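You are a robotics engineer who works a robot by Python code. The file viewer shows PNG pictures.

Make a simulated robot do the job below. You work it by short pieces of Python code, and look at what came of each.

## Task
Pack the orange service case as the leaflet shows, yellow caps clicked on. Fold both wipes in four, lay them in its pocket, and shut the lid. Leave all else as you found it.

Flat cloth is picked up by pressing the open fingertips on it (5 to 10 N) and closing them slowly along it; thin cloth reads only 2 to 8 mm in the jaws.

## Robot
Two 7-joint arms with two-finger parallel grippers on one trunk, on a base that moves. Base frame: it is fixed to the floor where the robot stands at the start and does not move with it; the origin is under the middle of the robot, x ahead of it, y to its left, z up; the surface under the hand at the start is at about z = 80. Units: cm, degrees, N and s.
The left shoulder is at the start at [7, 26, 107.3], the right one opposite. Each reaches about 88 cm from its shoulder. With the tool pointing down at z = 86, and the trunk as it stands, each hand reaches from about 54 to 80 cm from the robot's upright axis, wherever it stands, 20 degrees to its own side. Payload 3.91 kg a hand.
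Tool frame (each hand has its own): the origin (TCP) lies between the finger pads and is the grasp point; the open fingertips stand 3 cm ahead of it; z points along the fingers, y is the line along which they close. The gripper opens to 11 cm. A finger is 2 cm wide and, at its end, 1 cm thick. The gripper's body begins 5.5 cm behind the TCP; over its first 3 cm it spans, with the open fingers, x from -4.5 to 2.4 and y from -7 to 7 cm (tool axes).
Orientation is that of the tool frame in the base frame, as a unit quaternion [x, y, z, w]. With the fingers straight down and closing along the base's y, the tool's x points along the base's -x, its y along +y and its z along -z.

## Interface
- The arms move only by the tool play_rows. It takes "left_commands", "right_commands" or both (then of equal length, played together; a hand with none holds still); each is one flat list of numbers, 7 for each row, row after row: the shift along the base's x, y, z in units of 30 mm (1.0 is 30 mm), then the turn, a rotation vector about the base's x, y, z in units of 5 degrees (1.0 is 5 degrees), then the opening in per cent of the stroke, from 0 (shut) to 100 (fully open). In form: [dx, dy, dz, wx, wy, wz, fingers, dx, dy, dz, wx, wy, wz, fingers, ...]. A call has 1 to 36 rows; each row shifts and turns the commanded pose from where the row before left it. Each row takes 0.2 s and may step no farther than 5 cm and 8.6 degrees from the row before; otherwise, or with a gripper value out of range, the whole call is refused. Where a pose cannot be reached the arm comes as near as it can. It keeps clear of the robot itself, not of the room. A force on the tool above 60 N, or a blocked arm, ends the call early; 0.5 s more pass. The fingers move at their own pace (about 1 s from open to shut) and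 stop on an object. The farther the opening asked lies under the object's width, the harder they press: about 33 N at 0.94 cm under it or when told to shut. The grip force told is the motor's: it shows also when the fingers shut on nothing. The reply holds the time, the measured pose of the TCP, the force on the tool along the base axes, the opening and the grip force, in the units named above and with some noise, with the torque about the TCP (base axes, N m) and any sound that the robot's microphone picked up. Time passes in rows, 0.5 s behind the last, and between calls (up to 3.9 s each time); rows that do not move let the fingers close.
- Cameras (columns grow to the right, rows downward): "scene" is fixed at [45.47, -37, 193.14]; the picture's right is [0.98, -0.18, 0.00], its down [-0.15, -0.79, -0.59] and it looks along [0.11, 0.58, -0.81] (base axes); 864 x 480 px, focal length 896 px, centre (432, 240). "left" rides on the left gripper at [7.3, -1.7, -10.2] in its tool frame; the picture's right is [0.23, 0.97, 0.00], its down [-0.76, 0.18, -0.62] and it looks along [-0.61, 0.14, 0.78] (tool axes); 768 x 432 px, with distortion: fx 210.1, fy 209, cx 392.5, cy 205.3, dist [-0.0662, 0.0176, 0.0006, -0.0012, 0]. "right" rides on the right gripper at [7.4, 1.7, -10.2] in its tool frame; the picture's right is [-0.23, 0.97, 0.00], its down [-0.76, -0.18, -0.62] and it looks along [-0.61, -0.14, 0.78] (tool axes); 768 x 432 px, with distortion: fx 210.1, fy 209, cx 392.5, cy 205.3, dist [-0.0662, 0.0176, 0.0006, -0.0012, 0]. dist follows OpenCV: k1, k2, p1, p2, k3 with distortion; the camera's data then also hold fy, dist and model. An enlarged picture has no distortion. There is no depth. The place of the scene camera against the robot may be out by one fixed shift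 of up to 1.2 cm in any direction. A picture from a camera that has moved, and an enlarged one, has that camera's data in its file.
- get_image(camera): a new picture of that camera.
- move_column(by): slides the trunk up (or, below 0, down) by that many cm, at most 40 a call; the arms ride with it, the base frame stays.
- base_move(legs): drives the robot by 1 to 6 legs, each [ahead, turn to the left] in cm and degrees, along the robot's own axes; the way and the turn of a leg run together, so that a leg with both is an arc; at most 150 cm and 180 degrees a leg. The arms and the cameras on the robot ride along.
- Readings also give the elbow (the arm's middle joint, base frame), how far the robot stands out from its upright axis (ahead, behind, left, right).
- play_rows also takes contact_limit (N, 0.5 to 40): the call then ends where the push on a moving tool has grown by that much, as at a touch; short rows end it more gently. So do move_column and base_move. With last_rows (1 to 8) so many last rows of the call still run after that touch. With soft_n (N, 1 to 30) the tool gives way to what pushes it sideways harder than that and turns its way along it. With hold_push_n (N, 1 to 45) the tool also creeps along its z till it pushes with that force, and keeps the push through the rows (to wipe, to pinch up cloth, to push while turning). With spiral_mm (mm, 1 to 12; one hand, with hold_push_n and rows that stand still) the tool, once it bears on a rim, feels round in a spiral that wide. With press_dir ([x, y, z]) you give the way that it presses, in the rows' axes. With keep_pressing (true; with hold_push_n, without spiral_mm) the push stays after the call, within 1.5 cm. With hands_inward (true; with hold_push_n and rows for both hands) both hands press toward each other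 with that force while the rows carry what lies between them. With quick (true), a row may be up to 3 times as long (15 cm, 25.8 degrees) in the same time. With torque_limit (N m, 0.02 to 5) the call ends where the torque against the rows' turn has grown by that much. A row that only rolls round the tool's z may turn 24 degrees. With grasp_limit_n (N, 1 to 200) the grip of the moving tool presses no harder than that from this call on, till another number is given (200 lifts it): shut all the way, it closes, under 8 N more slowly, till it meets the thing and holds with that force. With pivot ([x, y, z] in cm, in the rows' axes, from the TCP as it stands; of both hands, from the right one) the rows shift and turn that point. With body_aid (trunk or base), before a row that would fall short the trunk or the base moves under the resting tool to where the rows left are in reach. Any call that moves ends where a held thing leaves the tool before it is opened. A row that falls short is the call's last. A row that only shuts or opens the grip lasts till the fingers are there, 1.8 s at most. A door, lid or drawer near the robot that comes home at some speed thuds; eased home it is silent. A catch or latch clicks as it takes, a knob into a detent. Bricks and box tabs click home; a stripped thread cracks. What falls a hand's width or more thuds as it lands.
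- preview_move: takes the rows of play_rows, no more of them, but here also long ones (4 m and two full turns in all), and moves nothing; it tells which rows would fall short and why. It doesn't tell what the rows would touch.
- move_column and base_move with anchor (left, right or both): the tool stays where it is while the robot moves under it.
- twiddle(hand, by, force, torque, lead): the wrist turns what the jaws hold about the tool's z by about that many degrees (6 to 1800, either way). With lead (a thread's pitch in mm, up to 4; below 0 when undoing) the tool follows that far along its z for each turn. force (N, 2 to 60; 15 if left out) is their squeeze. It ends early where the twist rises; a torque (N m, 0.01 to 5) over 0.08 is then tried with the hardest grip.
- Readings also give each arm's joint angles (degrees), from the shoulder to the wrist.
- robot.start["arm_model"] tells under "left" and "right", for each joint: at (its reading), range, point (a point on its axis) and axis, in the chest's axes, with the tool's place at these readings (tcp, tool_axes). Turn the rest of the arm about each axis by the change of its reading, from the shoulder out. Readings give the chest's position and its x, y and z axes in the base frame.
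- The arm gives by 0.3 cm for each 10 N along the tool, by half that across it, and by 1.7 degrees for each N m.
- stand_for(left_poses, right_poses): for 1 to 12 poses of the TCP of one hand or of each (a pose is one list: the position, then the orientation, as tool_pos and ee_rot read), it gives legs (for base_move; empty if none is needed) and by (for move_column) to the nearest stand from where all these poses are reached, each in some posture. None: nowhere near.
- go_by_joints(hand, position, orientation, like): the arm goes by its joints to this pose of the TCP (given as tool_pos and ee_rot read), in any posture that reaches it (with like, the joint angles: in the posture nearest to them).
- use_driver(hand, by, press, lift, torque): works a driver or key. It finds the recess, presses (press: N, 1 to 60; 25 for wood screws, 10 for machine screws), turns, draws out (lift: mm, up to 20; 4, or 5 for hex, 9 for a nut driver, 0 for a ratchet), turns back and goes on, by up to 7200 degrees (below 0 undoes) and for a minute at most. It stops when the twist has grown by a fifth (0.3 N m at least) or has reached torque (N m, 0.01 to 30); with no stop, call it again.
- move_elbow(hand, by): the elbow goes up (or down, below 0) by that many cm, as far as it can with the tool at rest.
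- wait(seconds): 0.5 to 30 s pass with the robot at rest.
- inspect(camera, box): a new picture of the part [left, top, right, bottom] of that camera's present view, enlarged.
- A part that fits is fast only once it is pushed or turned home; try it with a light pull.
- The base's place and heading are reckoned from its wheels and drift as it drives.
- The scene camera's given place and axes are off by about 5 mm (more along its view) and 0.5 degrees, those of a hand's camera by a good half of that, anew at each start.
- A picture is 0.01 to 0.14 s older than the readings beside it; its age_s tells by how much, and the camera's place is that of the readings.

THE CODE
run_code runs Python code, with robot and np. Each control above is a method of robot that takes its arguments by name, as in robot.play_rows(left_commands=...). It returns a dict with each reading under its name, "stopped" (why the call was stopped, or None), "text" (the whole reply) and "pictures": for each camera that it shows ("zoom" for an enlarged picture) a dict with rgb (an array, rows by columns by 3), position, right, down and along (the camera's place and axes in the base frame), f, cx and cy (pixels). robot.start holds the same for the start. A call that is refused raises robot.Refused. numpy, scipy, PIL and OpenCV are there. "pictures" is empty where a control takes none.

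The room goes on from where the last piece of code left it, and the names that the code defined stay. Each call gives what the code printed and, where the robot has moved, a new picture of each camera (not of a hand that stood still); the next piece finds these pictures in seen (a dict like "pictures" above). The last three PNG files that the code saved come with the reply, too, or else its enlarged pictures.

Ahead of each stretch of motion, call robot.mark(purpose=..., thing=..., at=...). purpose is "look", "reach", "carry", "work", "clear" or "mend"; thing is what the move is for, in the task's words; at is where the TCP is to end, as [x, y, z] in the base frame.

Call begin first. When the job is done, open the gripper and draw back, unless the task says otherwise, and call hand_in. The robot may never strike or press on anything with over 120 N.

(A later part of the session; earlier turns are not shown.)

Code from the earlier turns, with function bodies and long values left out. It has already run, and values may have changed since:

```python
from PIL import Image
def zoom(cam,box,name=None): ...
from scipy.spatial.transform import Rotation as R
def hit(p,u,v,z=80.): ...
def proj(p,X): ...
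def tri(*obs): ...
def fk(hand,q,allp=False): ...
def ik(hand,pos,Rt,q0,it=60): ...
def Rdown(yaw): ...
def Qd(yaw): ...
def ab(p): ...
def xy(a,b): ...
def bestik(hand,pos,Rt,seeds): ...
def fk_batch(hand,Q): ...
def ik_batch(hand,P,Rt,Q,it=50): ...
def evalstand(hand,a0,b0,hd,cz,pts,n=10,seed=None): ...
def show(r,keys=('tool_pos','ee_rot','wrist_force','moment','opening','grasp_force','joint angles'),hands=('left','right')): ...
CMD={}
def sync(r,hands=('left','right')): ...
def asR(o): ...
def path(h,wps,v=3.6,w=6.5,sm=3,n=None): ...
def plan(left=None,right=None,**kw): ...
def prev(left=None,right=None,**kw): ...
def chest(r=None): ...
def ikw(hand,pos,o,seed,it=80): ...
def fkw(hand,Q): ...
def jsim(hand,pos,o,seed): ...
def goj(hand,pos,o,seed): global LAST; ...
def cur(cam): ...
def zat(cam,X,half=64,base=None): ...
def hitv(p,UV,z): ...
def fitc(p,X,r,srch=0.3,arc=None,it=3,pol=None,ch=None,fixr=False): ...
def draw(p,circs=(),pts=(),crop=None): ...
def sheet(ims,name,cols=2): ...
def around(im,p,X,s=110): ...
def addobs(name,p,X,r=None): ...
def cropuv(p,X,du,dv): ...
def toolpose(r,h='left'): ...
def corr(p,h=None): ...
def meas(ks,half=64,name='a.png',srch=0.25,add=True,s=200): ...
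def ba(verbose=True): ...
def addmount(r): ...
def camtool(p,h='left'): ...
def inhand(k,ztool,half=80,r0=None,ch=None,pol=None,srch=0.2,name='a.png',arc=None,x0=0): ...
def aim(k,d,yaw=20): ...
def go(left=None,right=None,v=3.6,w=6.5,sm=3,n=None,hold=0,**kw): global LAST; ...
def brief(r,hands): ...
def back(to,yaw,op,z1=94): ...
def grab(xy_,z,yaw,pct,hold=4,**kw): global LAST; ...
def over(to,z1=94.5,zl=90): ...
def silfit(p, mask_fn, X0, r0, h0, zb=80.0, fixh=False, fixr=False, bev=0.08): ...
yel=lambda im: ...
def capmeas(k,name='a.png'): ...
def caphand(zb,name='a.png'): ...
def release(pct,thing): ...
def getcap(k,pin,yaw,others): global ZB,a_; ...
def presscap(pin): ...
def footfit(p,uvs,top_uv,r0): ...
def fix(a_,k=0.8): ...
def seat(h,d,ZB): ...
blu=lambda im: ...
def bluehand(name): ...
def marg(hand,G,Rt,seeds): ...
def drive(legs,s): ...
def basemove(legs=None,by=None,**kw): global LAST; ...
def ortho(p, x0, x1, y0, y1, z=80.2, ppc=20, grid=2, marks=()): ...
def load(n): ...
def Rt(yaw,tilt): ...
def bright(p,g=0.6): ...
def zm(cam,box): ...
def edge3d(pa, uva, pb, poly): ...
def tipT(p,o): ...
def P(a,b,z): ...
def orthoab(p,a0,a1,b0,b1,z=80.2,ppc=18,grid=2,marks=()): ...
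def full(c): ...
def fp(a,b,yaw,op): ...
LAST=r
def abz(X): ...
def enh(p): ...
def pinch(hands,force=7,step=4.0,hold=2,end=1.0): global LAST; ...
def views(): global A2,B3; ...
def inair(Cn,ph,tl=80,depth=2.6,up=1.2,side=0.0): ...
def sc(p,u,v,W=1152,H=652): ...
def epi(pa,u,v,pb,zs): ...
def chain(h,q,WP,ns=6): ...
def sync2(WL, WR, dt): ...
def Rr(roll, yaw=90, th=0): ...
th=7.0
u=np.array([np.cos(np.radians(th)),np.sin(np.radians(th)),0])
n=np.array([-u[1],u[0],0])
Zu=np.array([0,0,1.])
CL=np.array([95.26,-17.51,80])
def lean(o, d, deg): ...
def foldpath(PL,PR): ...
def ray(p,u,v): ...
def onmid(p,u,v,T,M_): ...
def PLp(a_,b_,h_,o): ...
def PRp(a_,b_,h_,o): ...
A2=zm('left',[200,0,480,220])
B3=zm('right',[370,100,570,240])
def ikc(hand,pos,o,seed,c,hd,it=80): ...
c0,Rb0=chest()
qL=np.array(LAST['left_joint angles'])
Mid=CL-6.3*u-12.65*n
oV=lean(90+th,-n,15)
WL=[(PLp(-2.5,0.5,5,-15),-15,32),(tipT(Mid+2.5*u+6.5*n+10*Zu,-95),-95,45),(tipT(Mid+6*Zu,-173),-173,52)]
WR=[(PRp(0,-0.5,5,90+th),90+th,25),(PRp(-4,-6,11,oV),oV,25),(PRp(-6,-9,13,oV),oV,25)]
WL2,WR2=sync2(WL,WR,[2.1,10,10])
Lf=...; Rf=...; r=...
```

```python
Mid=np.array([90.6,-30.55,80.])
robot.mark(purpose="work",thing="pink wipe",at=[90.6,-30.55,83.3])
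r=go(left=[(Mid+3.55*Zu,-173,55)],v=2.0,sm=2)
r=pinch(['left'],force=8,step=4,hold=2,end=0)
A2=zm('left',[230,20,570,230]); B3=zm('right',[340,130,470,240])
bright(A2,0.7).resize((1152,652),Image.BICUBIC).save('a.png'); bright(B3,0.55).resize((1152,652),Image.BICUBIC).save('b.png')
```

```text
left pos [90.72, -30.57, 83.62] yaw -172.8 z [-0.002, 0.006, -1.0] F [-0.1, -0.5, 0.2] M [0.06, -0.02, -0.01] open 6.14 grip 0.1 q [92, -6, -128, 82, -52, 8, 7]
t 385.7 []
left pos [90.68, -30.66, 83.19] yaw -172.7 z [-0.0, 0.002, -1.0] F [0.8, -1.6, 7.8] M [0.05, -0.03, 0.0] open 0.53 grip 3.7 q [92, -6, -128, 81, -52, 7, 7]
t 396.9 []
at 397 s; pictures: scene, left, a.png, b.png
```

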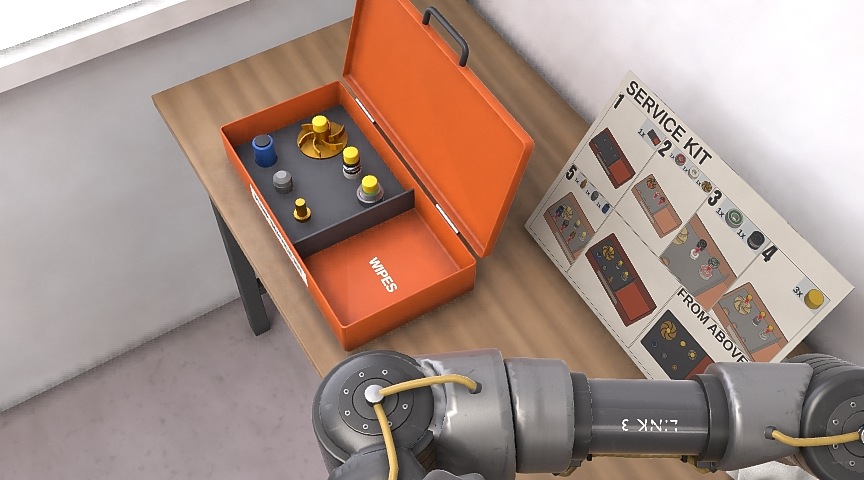

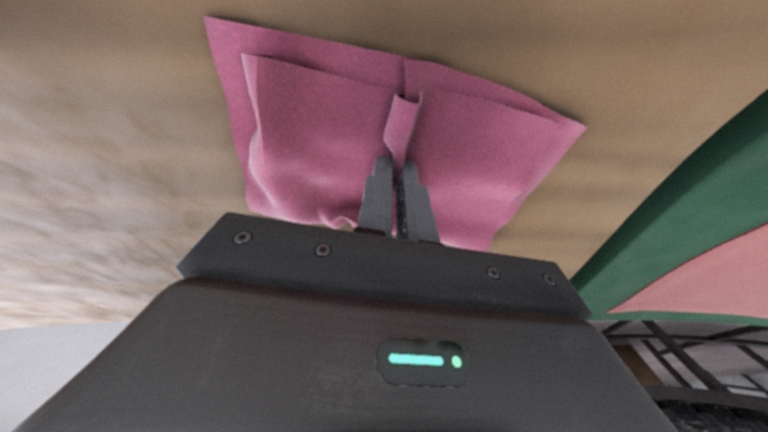

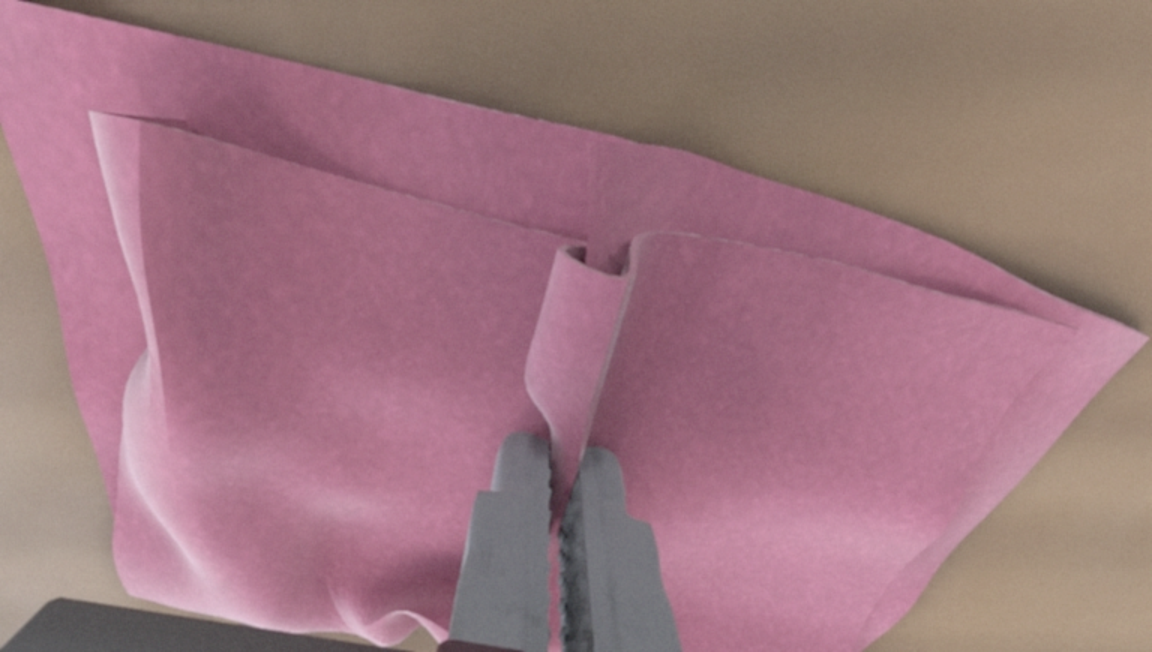

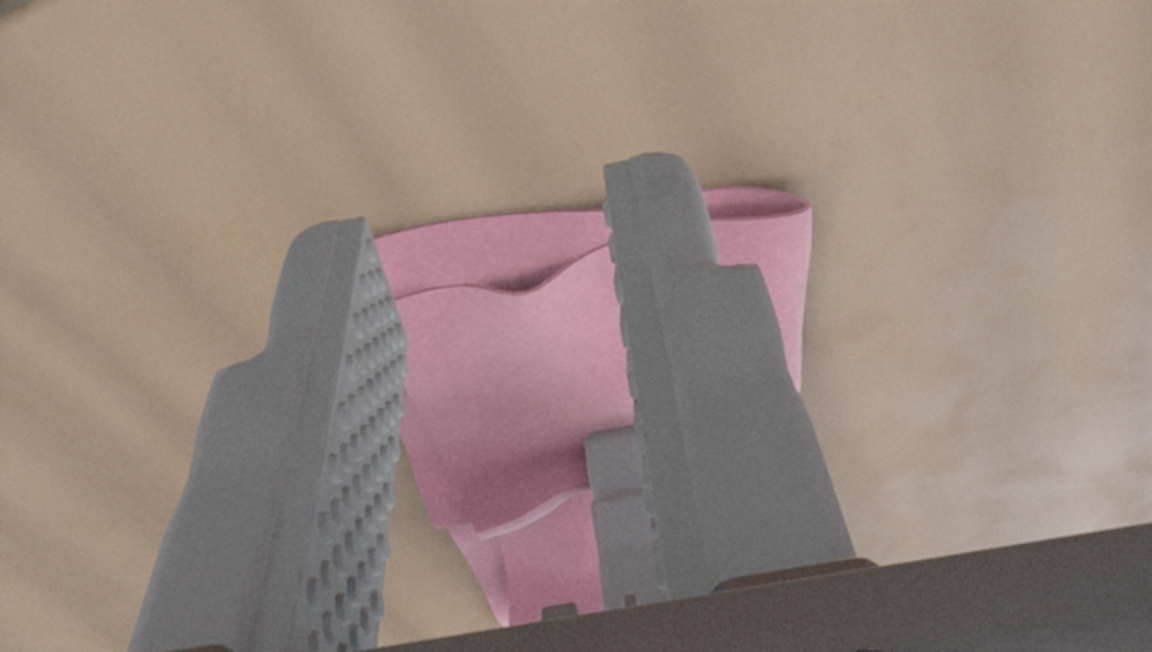

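```python
robot.mark(purpose="mend",thing="pink wipe",at=[float(x) for x in CMD['left'][0]])
print(CMD['left'])
r=robot.play_rows(left_commands=[float(x) for g in np.linspace(6,56,8) for x in (0,0,0,0,0,0,g)]); LAST=r; CMD['left'][2]=56; brief(r,['left'])
A2=zm('left',[190,0,600,250]); bright(A2,0.7).resize((1152,652),Image.BICUBIC).save('a.png')
Lf=full('left')
ortho(Lf,78,104,-48,-12,z=80.4,ppc=24).save('c.png')
```

```text
[array([ 90.6 , -30.55,  82.8 ]), Rotation.from_matrix(array([[ 0.99,  0.12,  0.  ],
                            [ 0.12, -0.99,  0.  ],
                            [ 0.  ,  0.  , -1.  ]])), 0]
left pos [90.71, -30.7, 83.25] yaw -172.7 z [-0.0, 0.002, -1.0] F [0.1, -0.4, 0.1] M [0.08, 0.0, -0.01] open 6.14 grip 0.1 q [92, -6, -128, 81, -52, 7, 7]
t 399.8 []
at 400 s; pictures: scene, left, a.png, c.png
```

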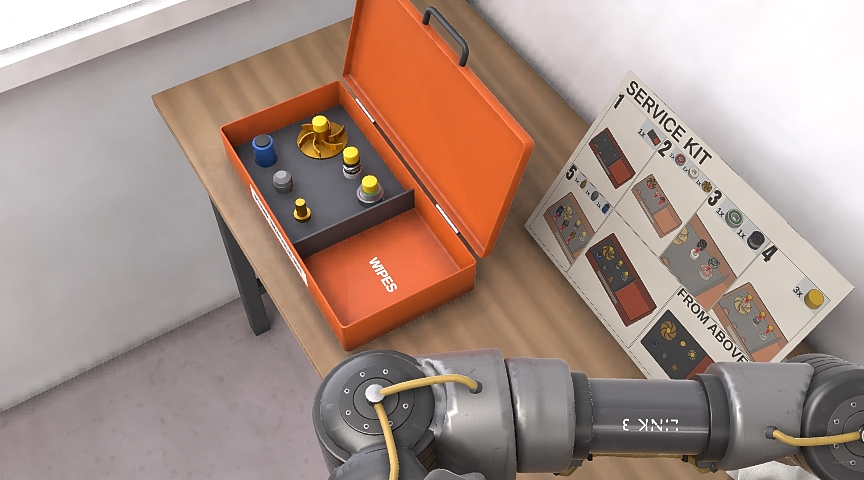

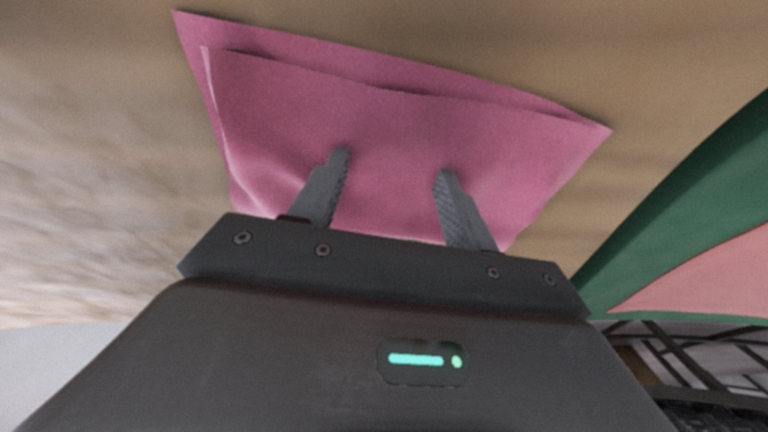

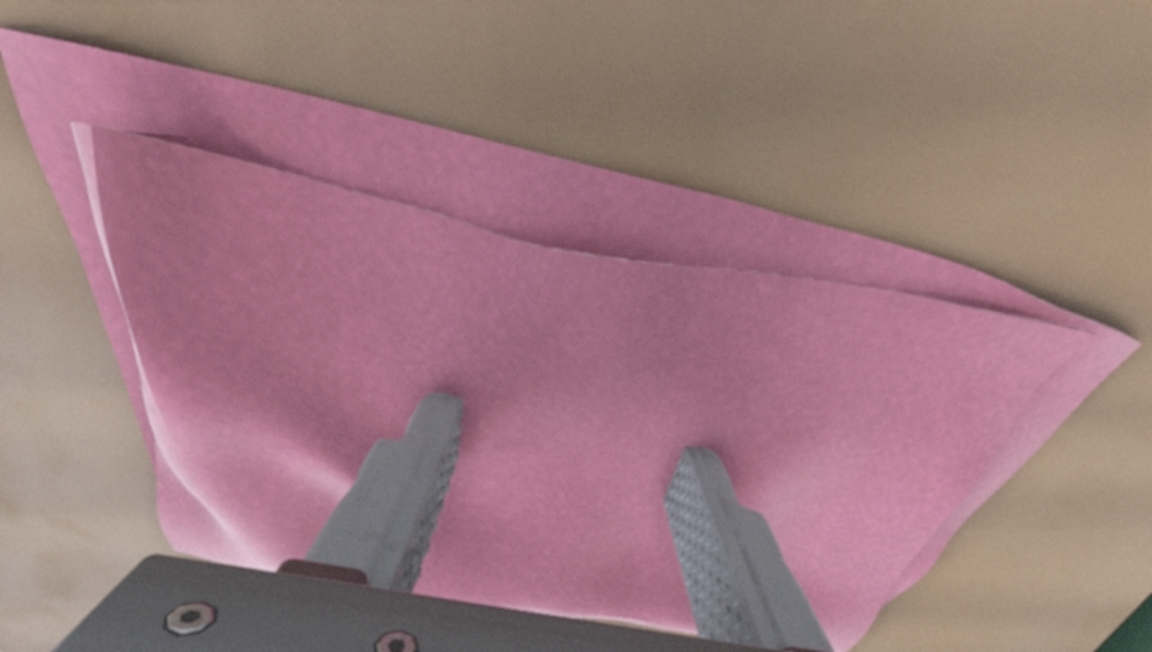

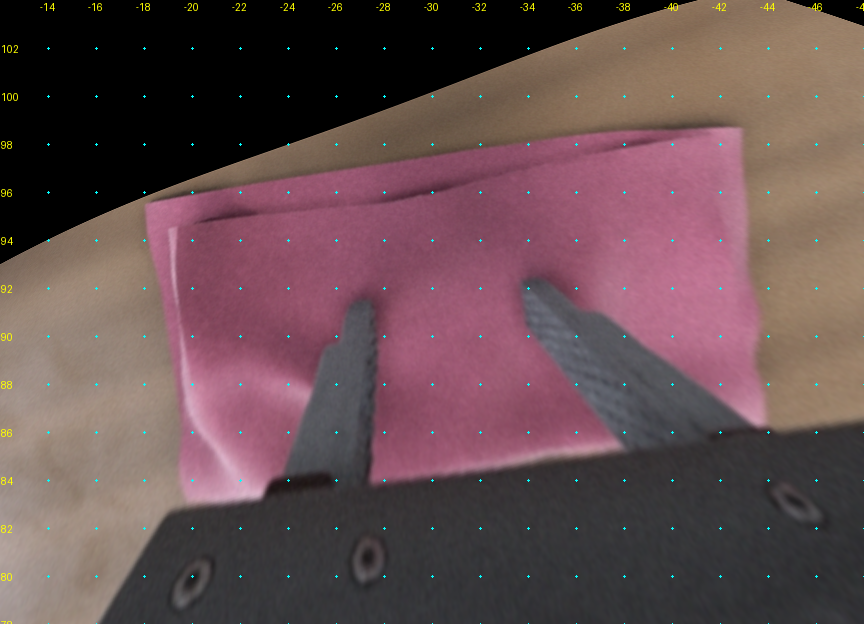

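```python
E0=np.array([89.45,-19.2,80.]); Tp=E0-3.15*n
robot.mark(purpose="reach",thing="pink wipe",at=[float(x) for x in Tp+3.2*Zu])
oP=lean(-173,n,1.5)
print(oP.as_matrix()[:,1],oP.as_matrix()[:,2])
r=go(left=[(CMD['left'][0]*[1,1,0]+85.6*Zu,None,56),(tipT(Tp+2.6*Zu,oP),oP,56)],v=2.6,sm=2)
A2=zm('left',[290,60,510,230]); bright(A2,0.7).resize((1152,652),Image.BICUBIC).save('a.png')
fpm=[Tp+su*u+sn*n for su in (-1,1) for sn in (-4.1,-3.07,3.07,4.1)]
ortho(A2,80,99,-29,-13,z=80.15,ppc=45,grid=1,marks=fpm).save('c.png')
```

```text
[ 0.12 -0.99  0.03] [ 0.   -0.03 -1.  ]
left pos [89.83, -22.29, 85.62] yaw -172.7 z [0.006, -0.024, -1.0] F [0.1, -0.7, 0.3] M [0.08, 0.01, -0.01] open 6.14 grip 0.0 q [96, 8, -128, 97, -52, 1, 5]
t 401.4 []
at 401 s; pictures: scene, left, a.png, c.png
```

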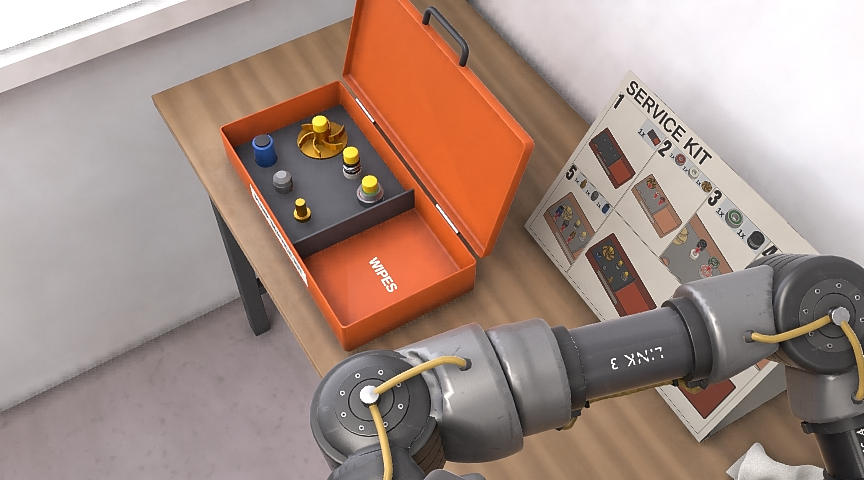

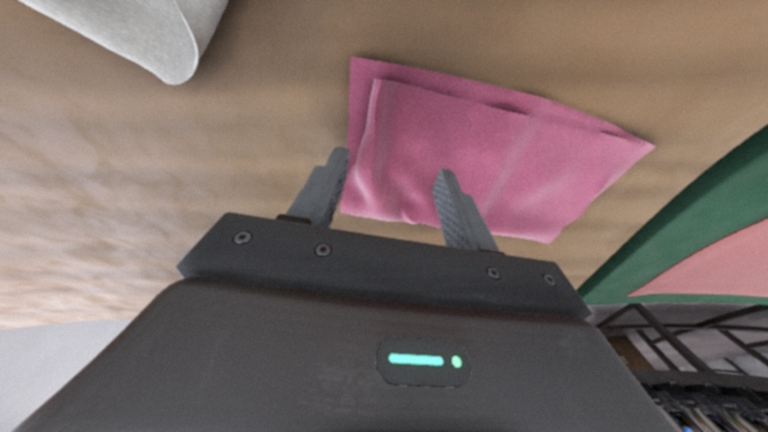

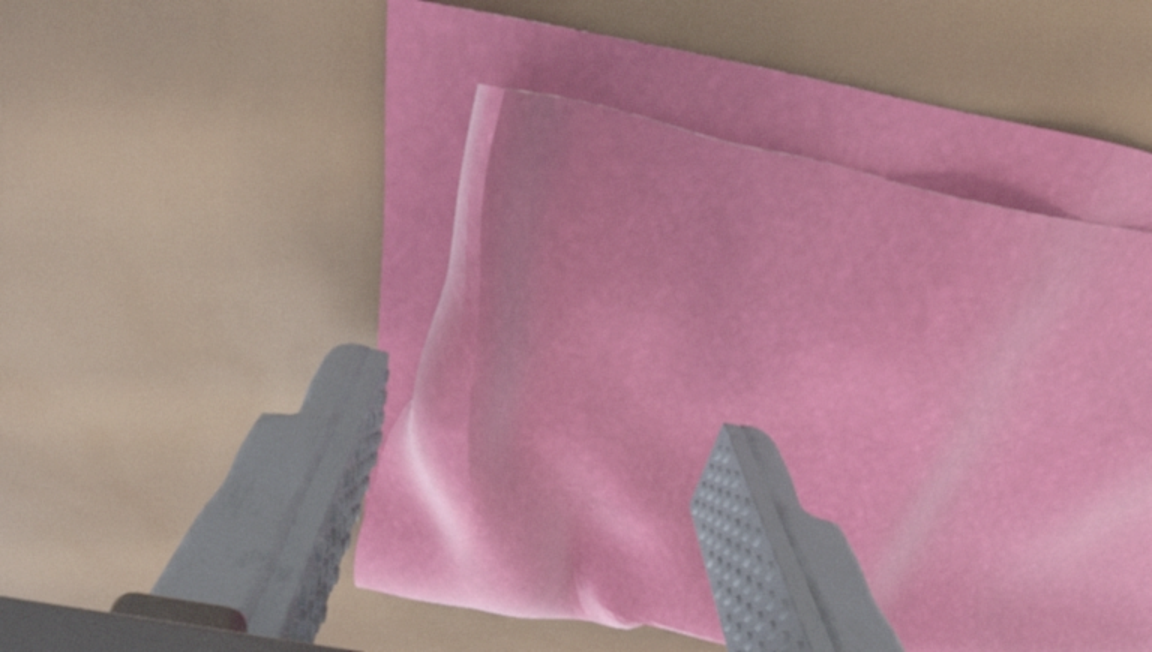

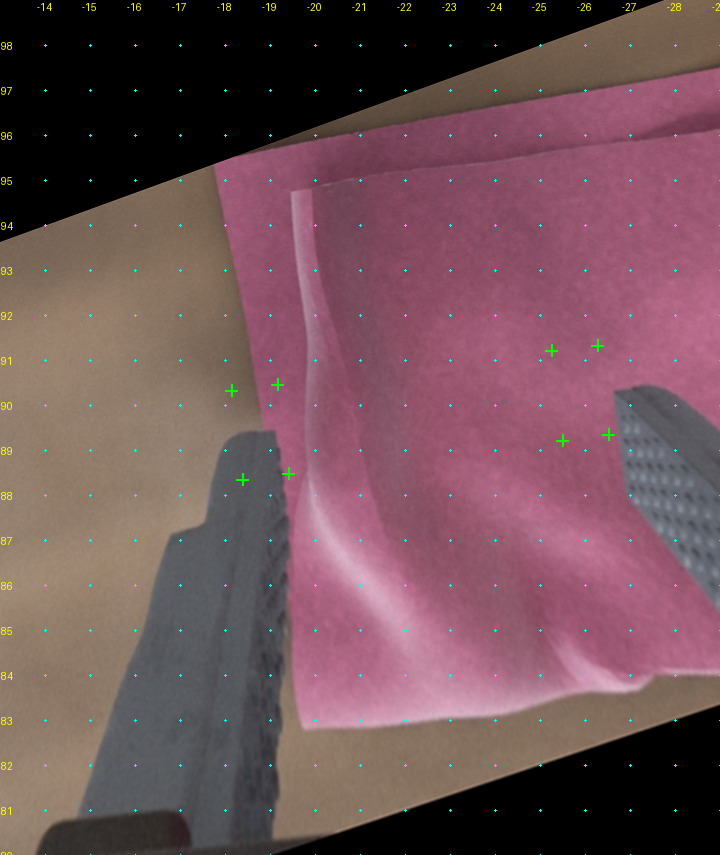

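```python
def scoop(h,dirv,force=8,step=4.0,end=3,hold=2,frac=1.0,**kw):
    global LAST
    g=CMD[h][2]; k=int(np.ceil((g-end)/step)); gs=np.linspace(g,end,k+1)[1:]
    d=np.array(dirv,float)*frac*(g-end)*0.11/2/k
    rows=[[0,0,0,0,0,0,g]]*2+[[*(d/3),0,0,0,x] for x in gs]+[[0,0,0,0,0,0,end]]*hold
    r=robot.play_rows(**{h+'_commands':[float(x) for row in rows for x in row]},hold_push_n=force,**kw); LAST=r
    CMD[h][2]=end; CMD[h][0]=np.array([*(CMD[h][0]+d*k)[:2],r[h+'_tool_pos'][2]+0.05])
    brief(r,[h]); return r
robot.mark(purpose="work",thing="pink wipe",at=[float(x) for x in Tp+3.2*Zu-2.9*n])
r=go(left=[(tipT(Tp+0.1*n+0.4*Zu,oP),oP,56)],v=1.5,sm=2)
r=scoop('left',-n,force=8,step=4,end=2,frac=0.9)
A2=zm('left',[290,60,510,230]); bright(A2,0.7).resize((1152,652),Image.BICUBIC).save('a.png')
```

```text
left pos [89.85, -22.19, 83.39] yaw -172.7 z [0.006, -0.024, -1.0] F [-0.1, -0.5, 0.1] M [0.06, 0.0, -0.01] open 6.14 grip 0.1 q [92, 8, -126, 94, -53, -1, 3]
t 402.6 []
left pos [90.16, -24.74, 83.16] yaw -172.8 z [0.003, -0.02, -1.0] F [-0.1, 1.7, 8.3] M [0.11, 0.04, 0.0] open 0.96 grip 20.8 q [91, 4, -125, 90, -54, 1, 3]
t 406.8 []
at 407 s; pictures: scene, left, a.png
```

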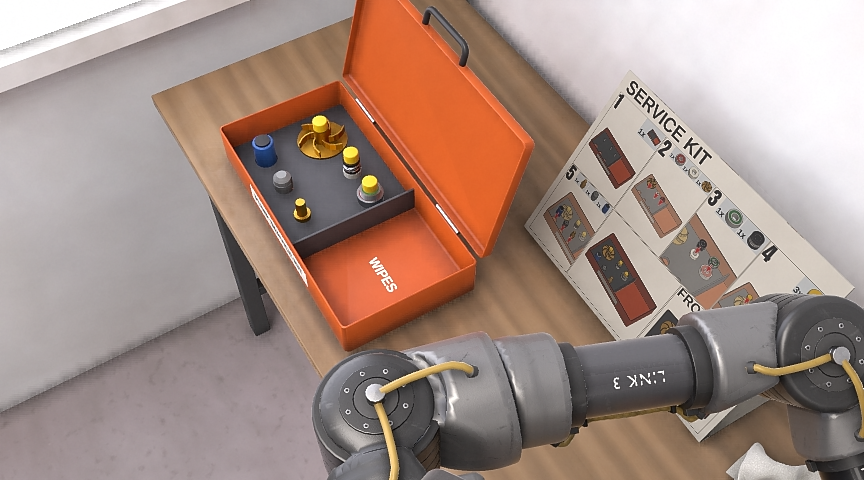

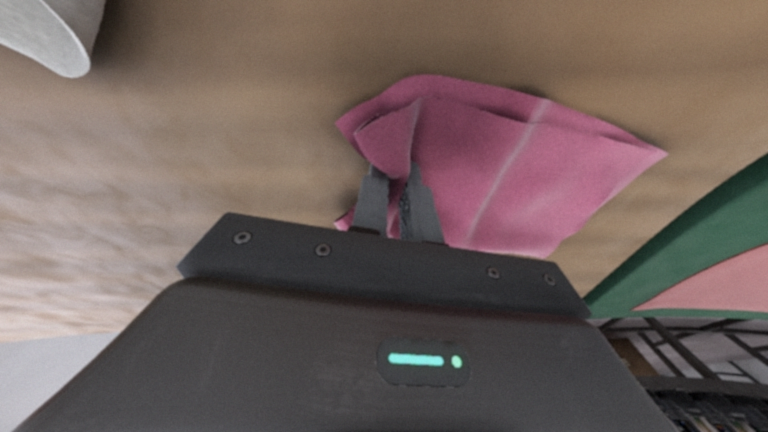

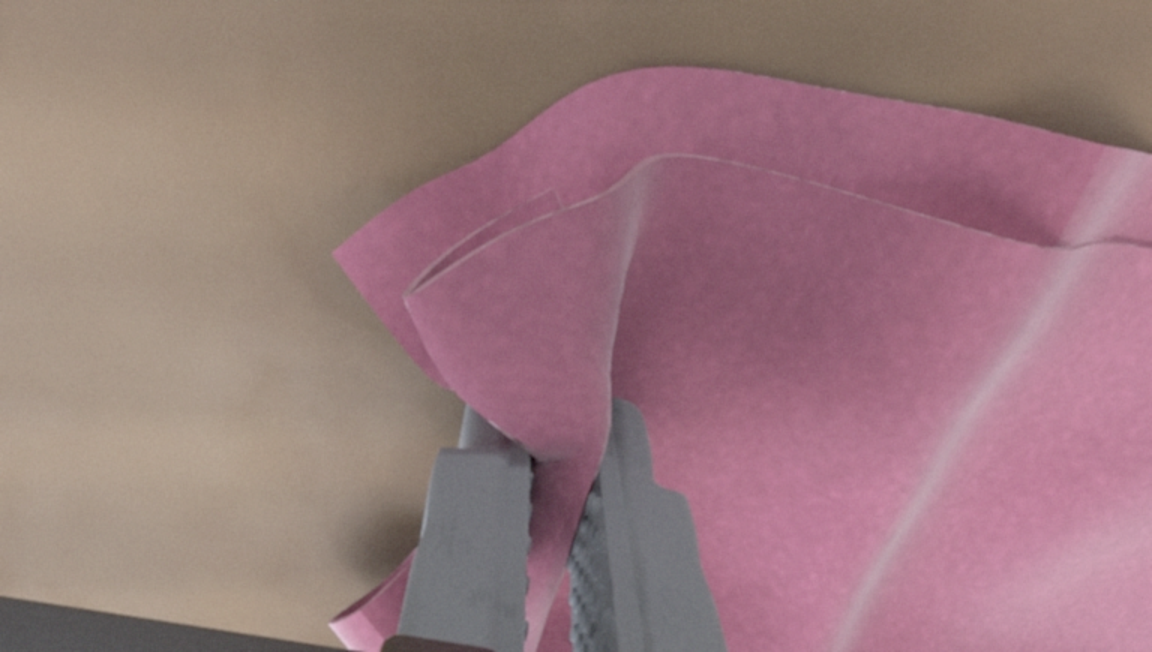

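```python
ph=80.; fdir=np.array([np.cos(np.radians(ph)),np.sin(np.radians(ph)),0]); sdir=np.array([fdir[1],-fdir[0],0])
H=np.array([88.,-22.,111.]); Rb=Rt(ph,90)
t0=CMD['left'][0]-3*Zu
WL=[(tipT(t0-1.0*n+6*Zu,-173),-173),(tipT(t0-4*n+16*Zu,-165),-165),(tipT(t0-3*n+24*Zu,-140),-140),(tipT(H,ph-180),ph-180)]
pre=H-7.8*Zu-(6.25+3+5)*fdir
WR=[(CMD['right'][0]+[0,0,2],Rt(95,25),30),((91,-50,101),Rt(90,50),35),((88,-45,103),Rt(85,72),35),(pre,Rb,35)]
WL2,WR2=sync2(WL,WR,[3,3.5,3.5,5])
r=prev(left=WL2,right=WR2,w=8.3)
chain('right',np.array(LAST['right_joint angles']),[w_[:2] for w_ in WR]+[(pre+10*fdir,Rb)],3)
if 'every row' in r['text']:
    robot.mark(purpose="work",thing="pink wipe",at=[float(x) for x in WL[-1][0]])
    r=go(left=WL2,right=WR2,w=8.3)
    A2=zm('left',[290,40,510,230]); B3=zm('right',[290,20,510,250])
    bright(A2,0.7).resize((1152,652),Image.BICUBIC).save('a.png'); bright(B3,0.55).resize((1152,652),Image.BICUBIC).save('b.png')
```

```text
{'left': 17, 'right': 17} every row is in reach
   right [ 93.4 -53.1  97.9] [100, 40, -112, 100, -52, 19, 58] 0.0 31.8
   right [ 91 -50 101] [88, 52, -98, 107, -38, 23, 62] 0.0 37.1
   right [ 88 -45 103] [69, 56, -86, 115, -19, 20, 65] 0.0 29.1
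   right [ 85.5 -36.  103.2] [52, 46, -81, 118, -1, 10, 58] 0.0 25.8
   right [ 87.3 -26.2 103.2] [53, 31, -80, 111, -3, 2, 57] 0.0 32.9
left pos [88.02, -22.06, 113.74] yaw -99.7 z [-0.002, -0.001, -1.0] F [0.0, -0.5, -0.2] M [0.06, 0.0, -0.02] open 0.4 grip 5.4 q [125, 14, -110, 107, -69, 30, 83]
right pos [85.44, -36.07, 103.1] yaw 80.1 z [0.172, 0.985, -0.003] F [-2.0, 0.2, 0.6] M [-0.07, 0.04, -0.24] open 3.93 grip 0.0 q [59, 47, -92, 118, 7, 10, 59]
t 410.7 []
at 411 s; pictures: scene, right, left, a.png, b.png
```

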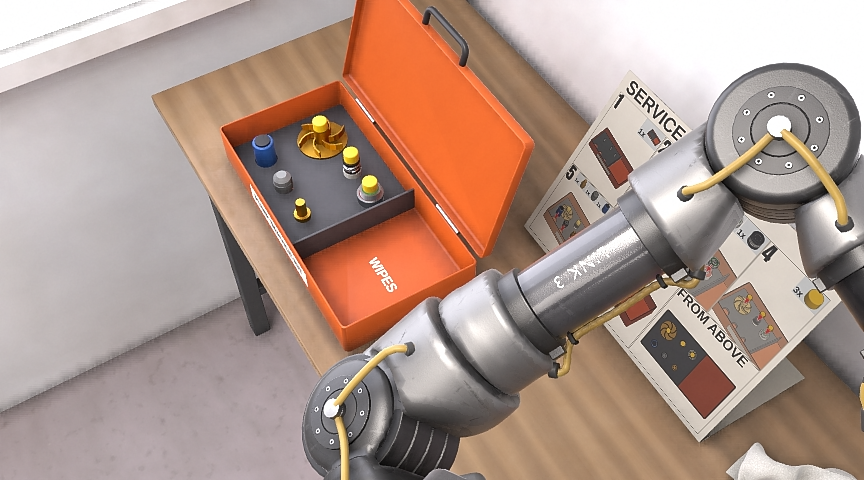

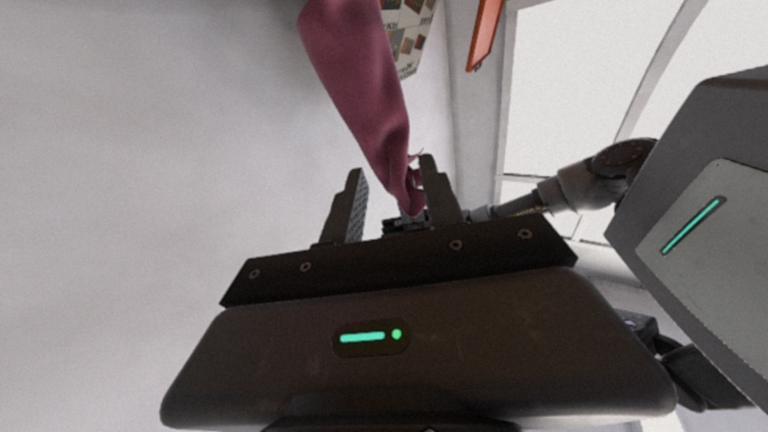

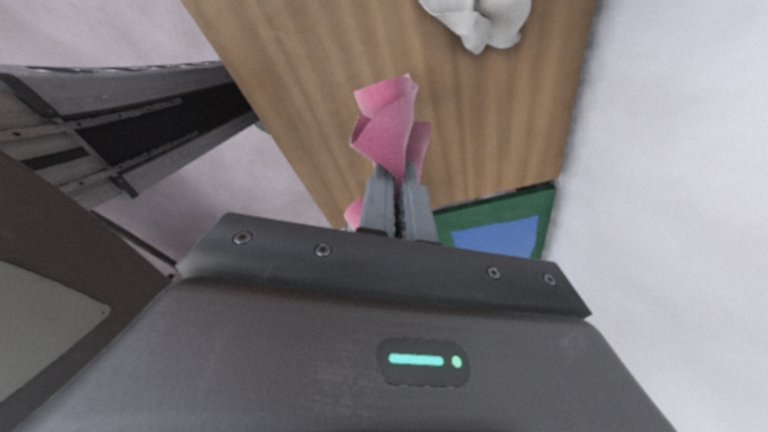

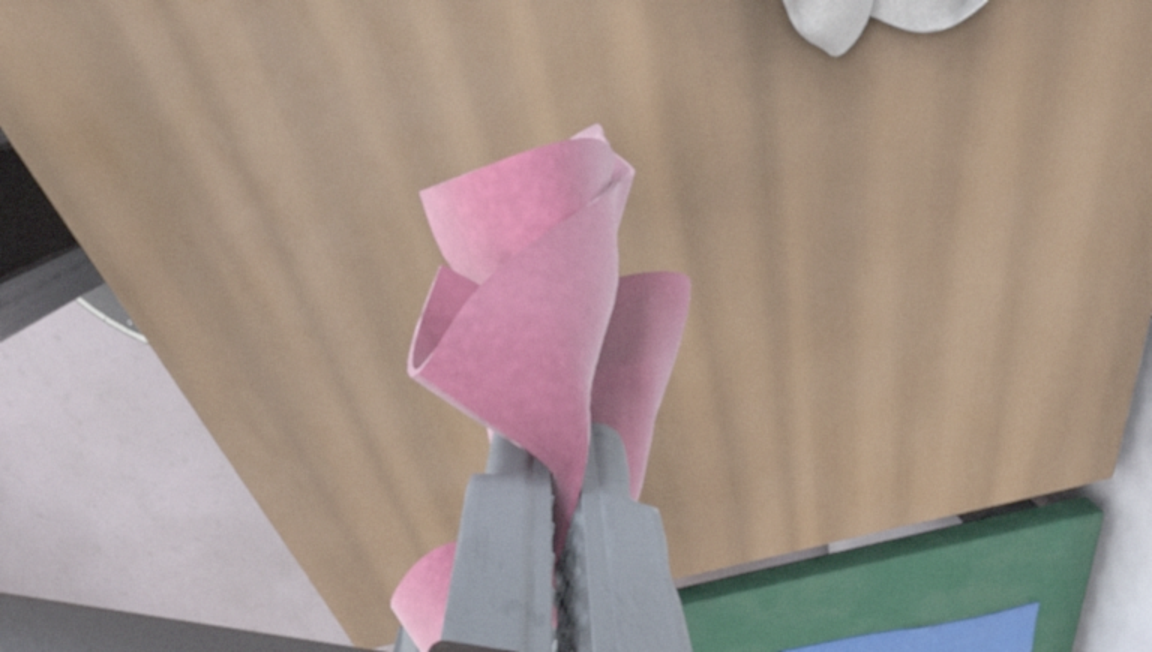

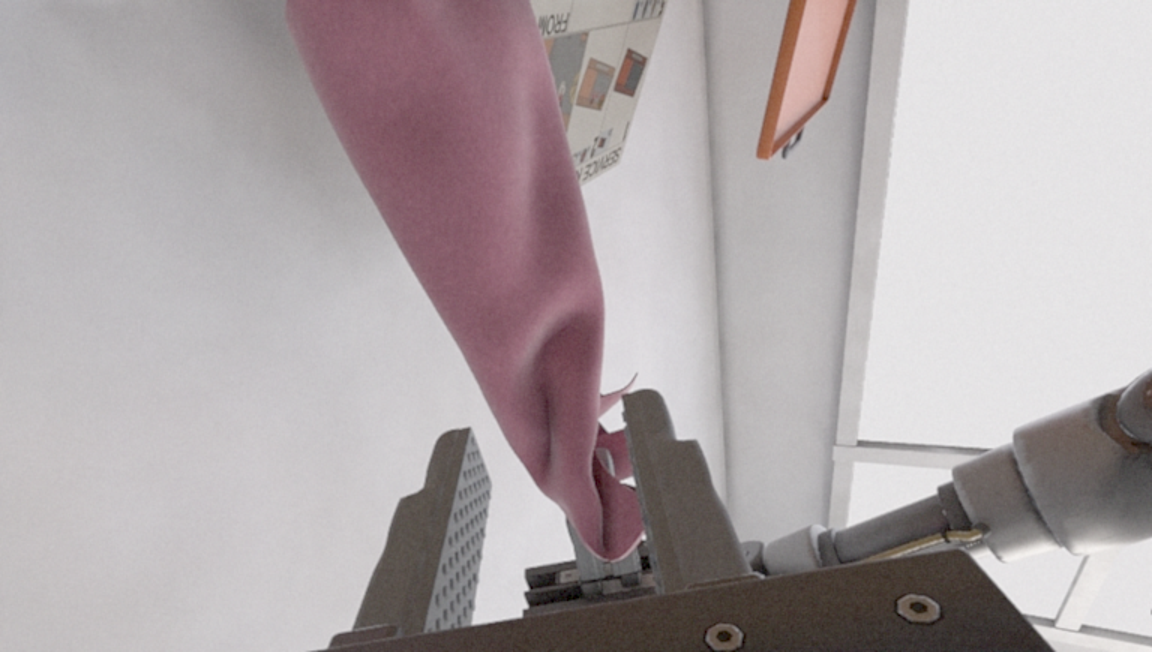

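```python
Rf=full('right'); Lf=full('left')
B4=zm('right',[230,0,500,160]); bright(B4,0.5).resize((1152,652),Image.BICUBIC).save('b.png')
def fs(X): X=np.array(X)-H; return np.round([X@fdir,X@sdir,X[2]],1).tolist()
# rays of silhouette points, cut with planes along the approach
for nm,p,uv in (('R edge l',B3,(470,365)),('R edge r',B3,(603,290)),('R l2',B3,(290,20)),('R r2',B3,(535,20)),('R top',B3,(610,560)),('R dimple',B3,(548,400))):
    o,d=ray(*sc(p,*uv)); print(nm,[fs(o+d*(((H+k*fdir)-o)@fdir)/(d@fdir)) for k in (-7,-6,-5,-3,0)])
for nm,uv in (('L far',(598,124)),('L far2',(633,172)),('L r',(688,277)),('L l',(392,600))):
    print(nm,[fs(hit(*sc(A2,*uv),z)) for z in (112,110,105,100,92)])
```

```text
R edge l [[-7.0, 2.5, -9.0], [-6.0, 2.8, -8.6], [-5.0, 3.0, -8.3], [-3.0, 3.5, -7.5], [-0.0, 4.2, -6.4]]
R edge r [[-7.0, -2.1, -10.3], [-6.0, -2.2, -10.0], [-5.0, -2.2, -9.8], [-3.0, -2.2, -9.2], [-0.0, -2.3, -8.3]]
R l2 [[-7.0, 4.0, -18.0], [-6.0, 4.3, -18.1], [-5.0, 4.6, -18.3], [-3.0, 5.3, -18.6], [-0.0, 6.2, -19.0]]
R r2 [[-7.0, -1.6, -16.7], [-6.0, -1.6, -16.8], [-5.0, -1.6, -16.8], [-3.0, -1.6, -17.0], [-0.0, -1.6, -17.2]]
R top [[-7.0, -0.6, 0.5], [-6.0, -0.5, 1.4], [-5.0, -0.4, 2.3], [-3.0, -0.3, 4.1], [-0.0, -0.1, 6.9]]
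R dimple [[-7.0, 0.3, -7.2], [-6.0, 0.4, -6.7], [-5.0, 0.5, -6.3], [-3.0, 0.8, -5.3], [-0.0, 1.1, -3.9]]
L far [[6.1, -0.7, 1.0], [6.0, -0.5, -1.0], [5.6, -0.1, -6.0], [5.2, 0.3, -11.0], [4.6, 0.9, -19.0]]
L far2 [[5.6, -0.0, 1.0], [5.4, 0.3, -1.0], [4.8, 1.0, -6.0], [4.2, 1.6, -11.0], [3.3, 2.7, -19.0]]
L r [[4.4, 1.3, 1.0], [4.0, 1.8, -1.0], [2.8, 3.1, -6.0], [1.7, 4.3, -11.0], [-0.0, 6.3, -19.0]]
L l [[-3.8, -2.8, 1.0], [-5.6, -3.0, -1.0], [-10.2, -3.5, -6.0], [-14.8, -4.0, -11.0], [-22.1, -4.8, -19.0]]
at 413 s; pictures: b.png
```

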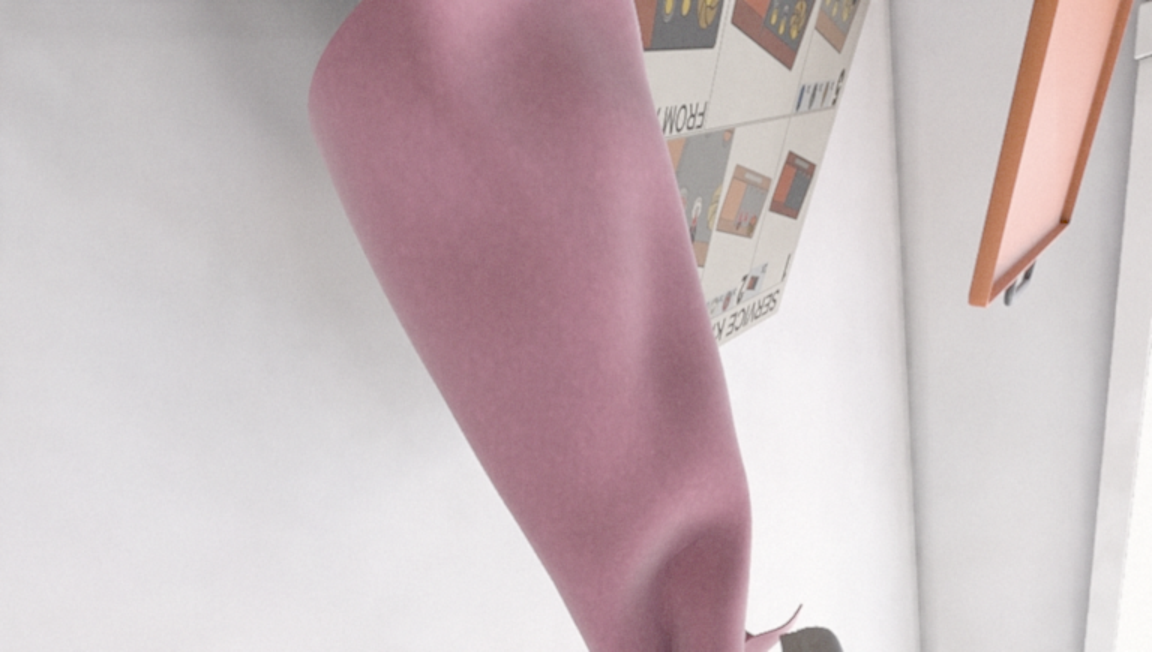

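```python
def HB(f,s,z): return H+f*fdir+s*sdir+z*Zu
robot.mark(purpose="reach",thing="pink wipe",at=[float(x) for x in HB(-4.5,0.3,-10.5)])
WR=[(HB(-10.5,0.6,-10.5),Rb,72,2.0),(HB(-4.5,0.6,-10.8),Rb,72,2.0),(HB(-4.5,0.2,-10.8),Rb,14,0.1)]
r=go(right=WR,left=[(None,None,0)],sm=2)
A2=zm('left',[290,40,510,230]); B3=zm('right',[270,40,510,250])
bright(A2,0.7).resize((1152,652),Image.BICUBIC).save('a.png'); bright(B3,0.5).resize((1152,652),Image.BICUBIC).save('b.png')
```

```text
left pos [88.01, -22.07, 113.72] yaw -99.9 z [-0.0, -0.003, -1.0] F [-0.1, -0.4, -0.4] M [0.05, -0.01, -0.05] open 0.33 grip 33.0 q [125, 14, -110, 107, -69, 30, 83]
right pos [87.32, -26.49, 100.08] yaw 80.1 z [0.171, 0.985, 0.0] F [-2.1, 0.5, 0.9] M [-0.11, 0.05, -0.26] open 1.55 grip 0.1 q [57, 31, -92, 108, 8, 5, 57]
t 417.2 []
at 418 s; pictures: scene, right, a.png, b.png
```

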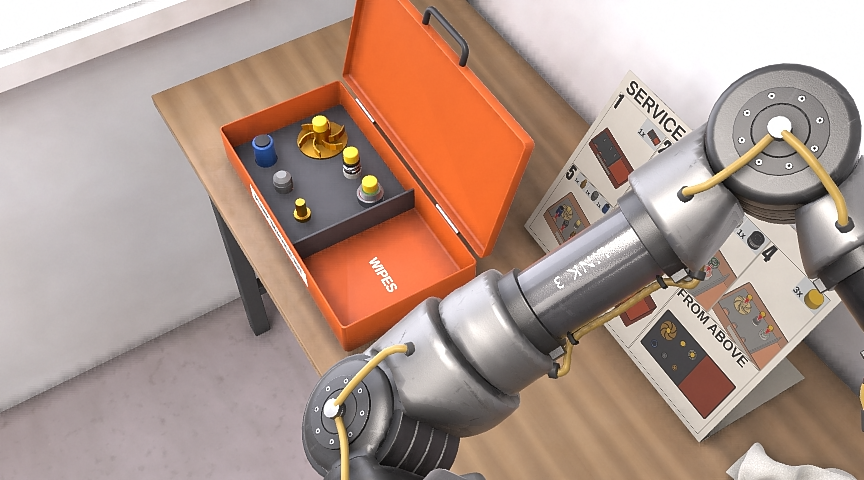

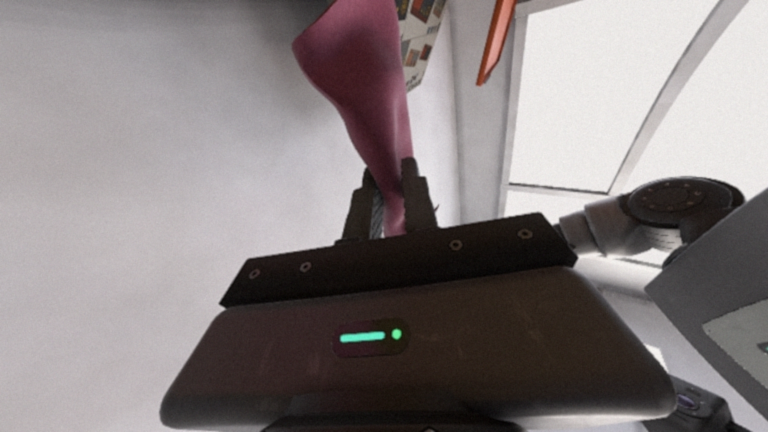

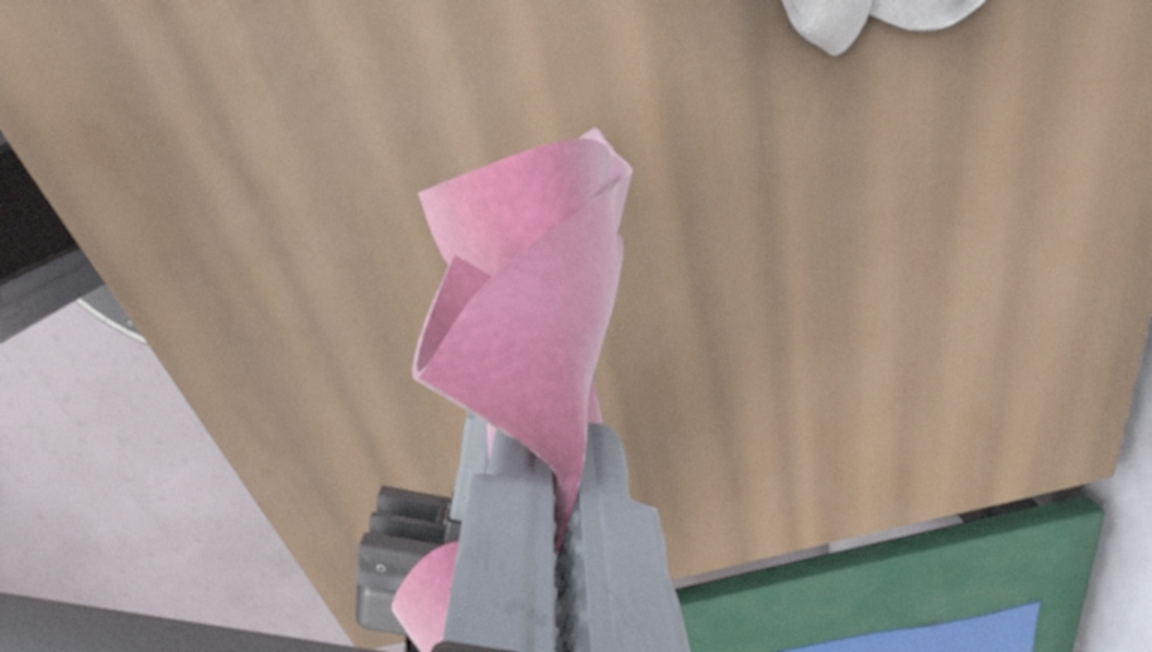

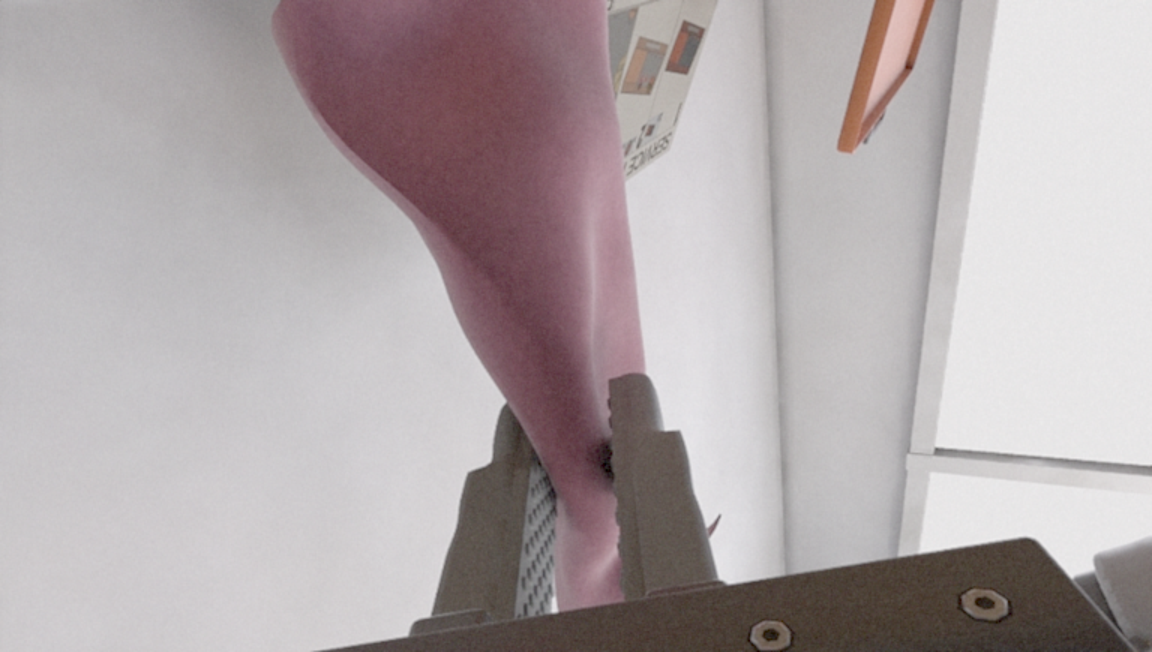

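```python
robot.mark(purpose="work",thing="pink wipe",at=[float(x) for x in HB(-4.5,0.1,-7.6)])
r=go(right=[(HB(-4.5,0.1,-7.6),Rb,14,1.0)],sm=2)
B3=zm('right',[300,100,480,250]); B4=zm('right',[230,0,500,200])
bright(B3,0.45).resize((1152,652),Image.BICUBIC).save('a.png'); bright(B4,0.5).resize((1152,652),Image.BICUBIC).save('b.png')
```

```text
right pos [87.27, -26.46, 103.28] yaw 80.1 z [0.171, 0.985, 0.0] F [-2.0, 0.6, 0.4] M [-0.07, 0.05, -0.24] open 1.55 grip 0.1 q [60, 32, -91, 112, 6, 2, 60]
t 418.9 []
at 420 s; pictures: scene, right, a.png, b.png
```

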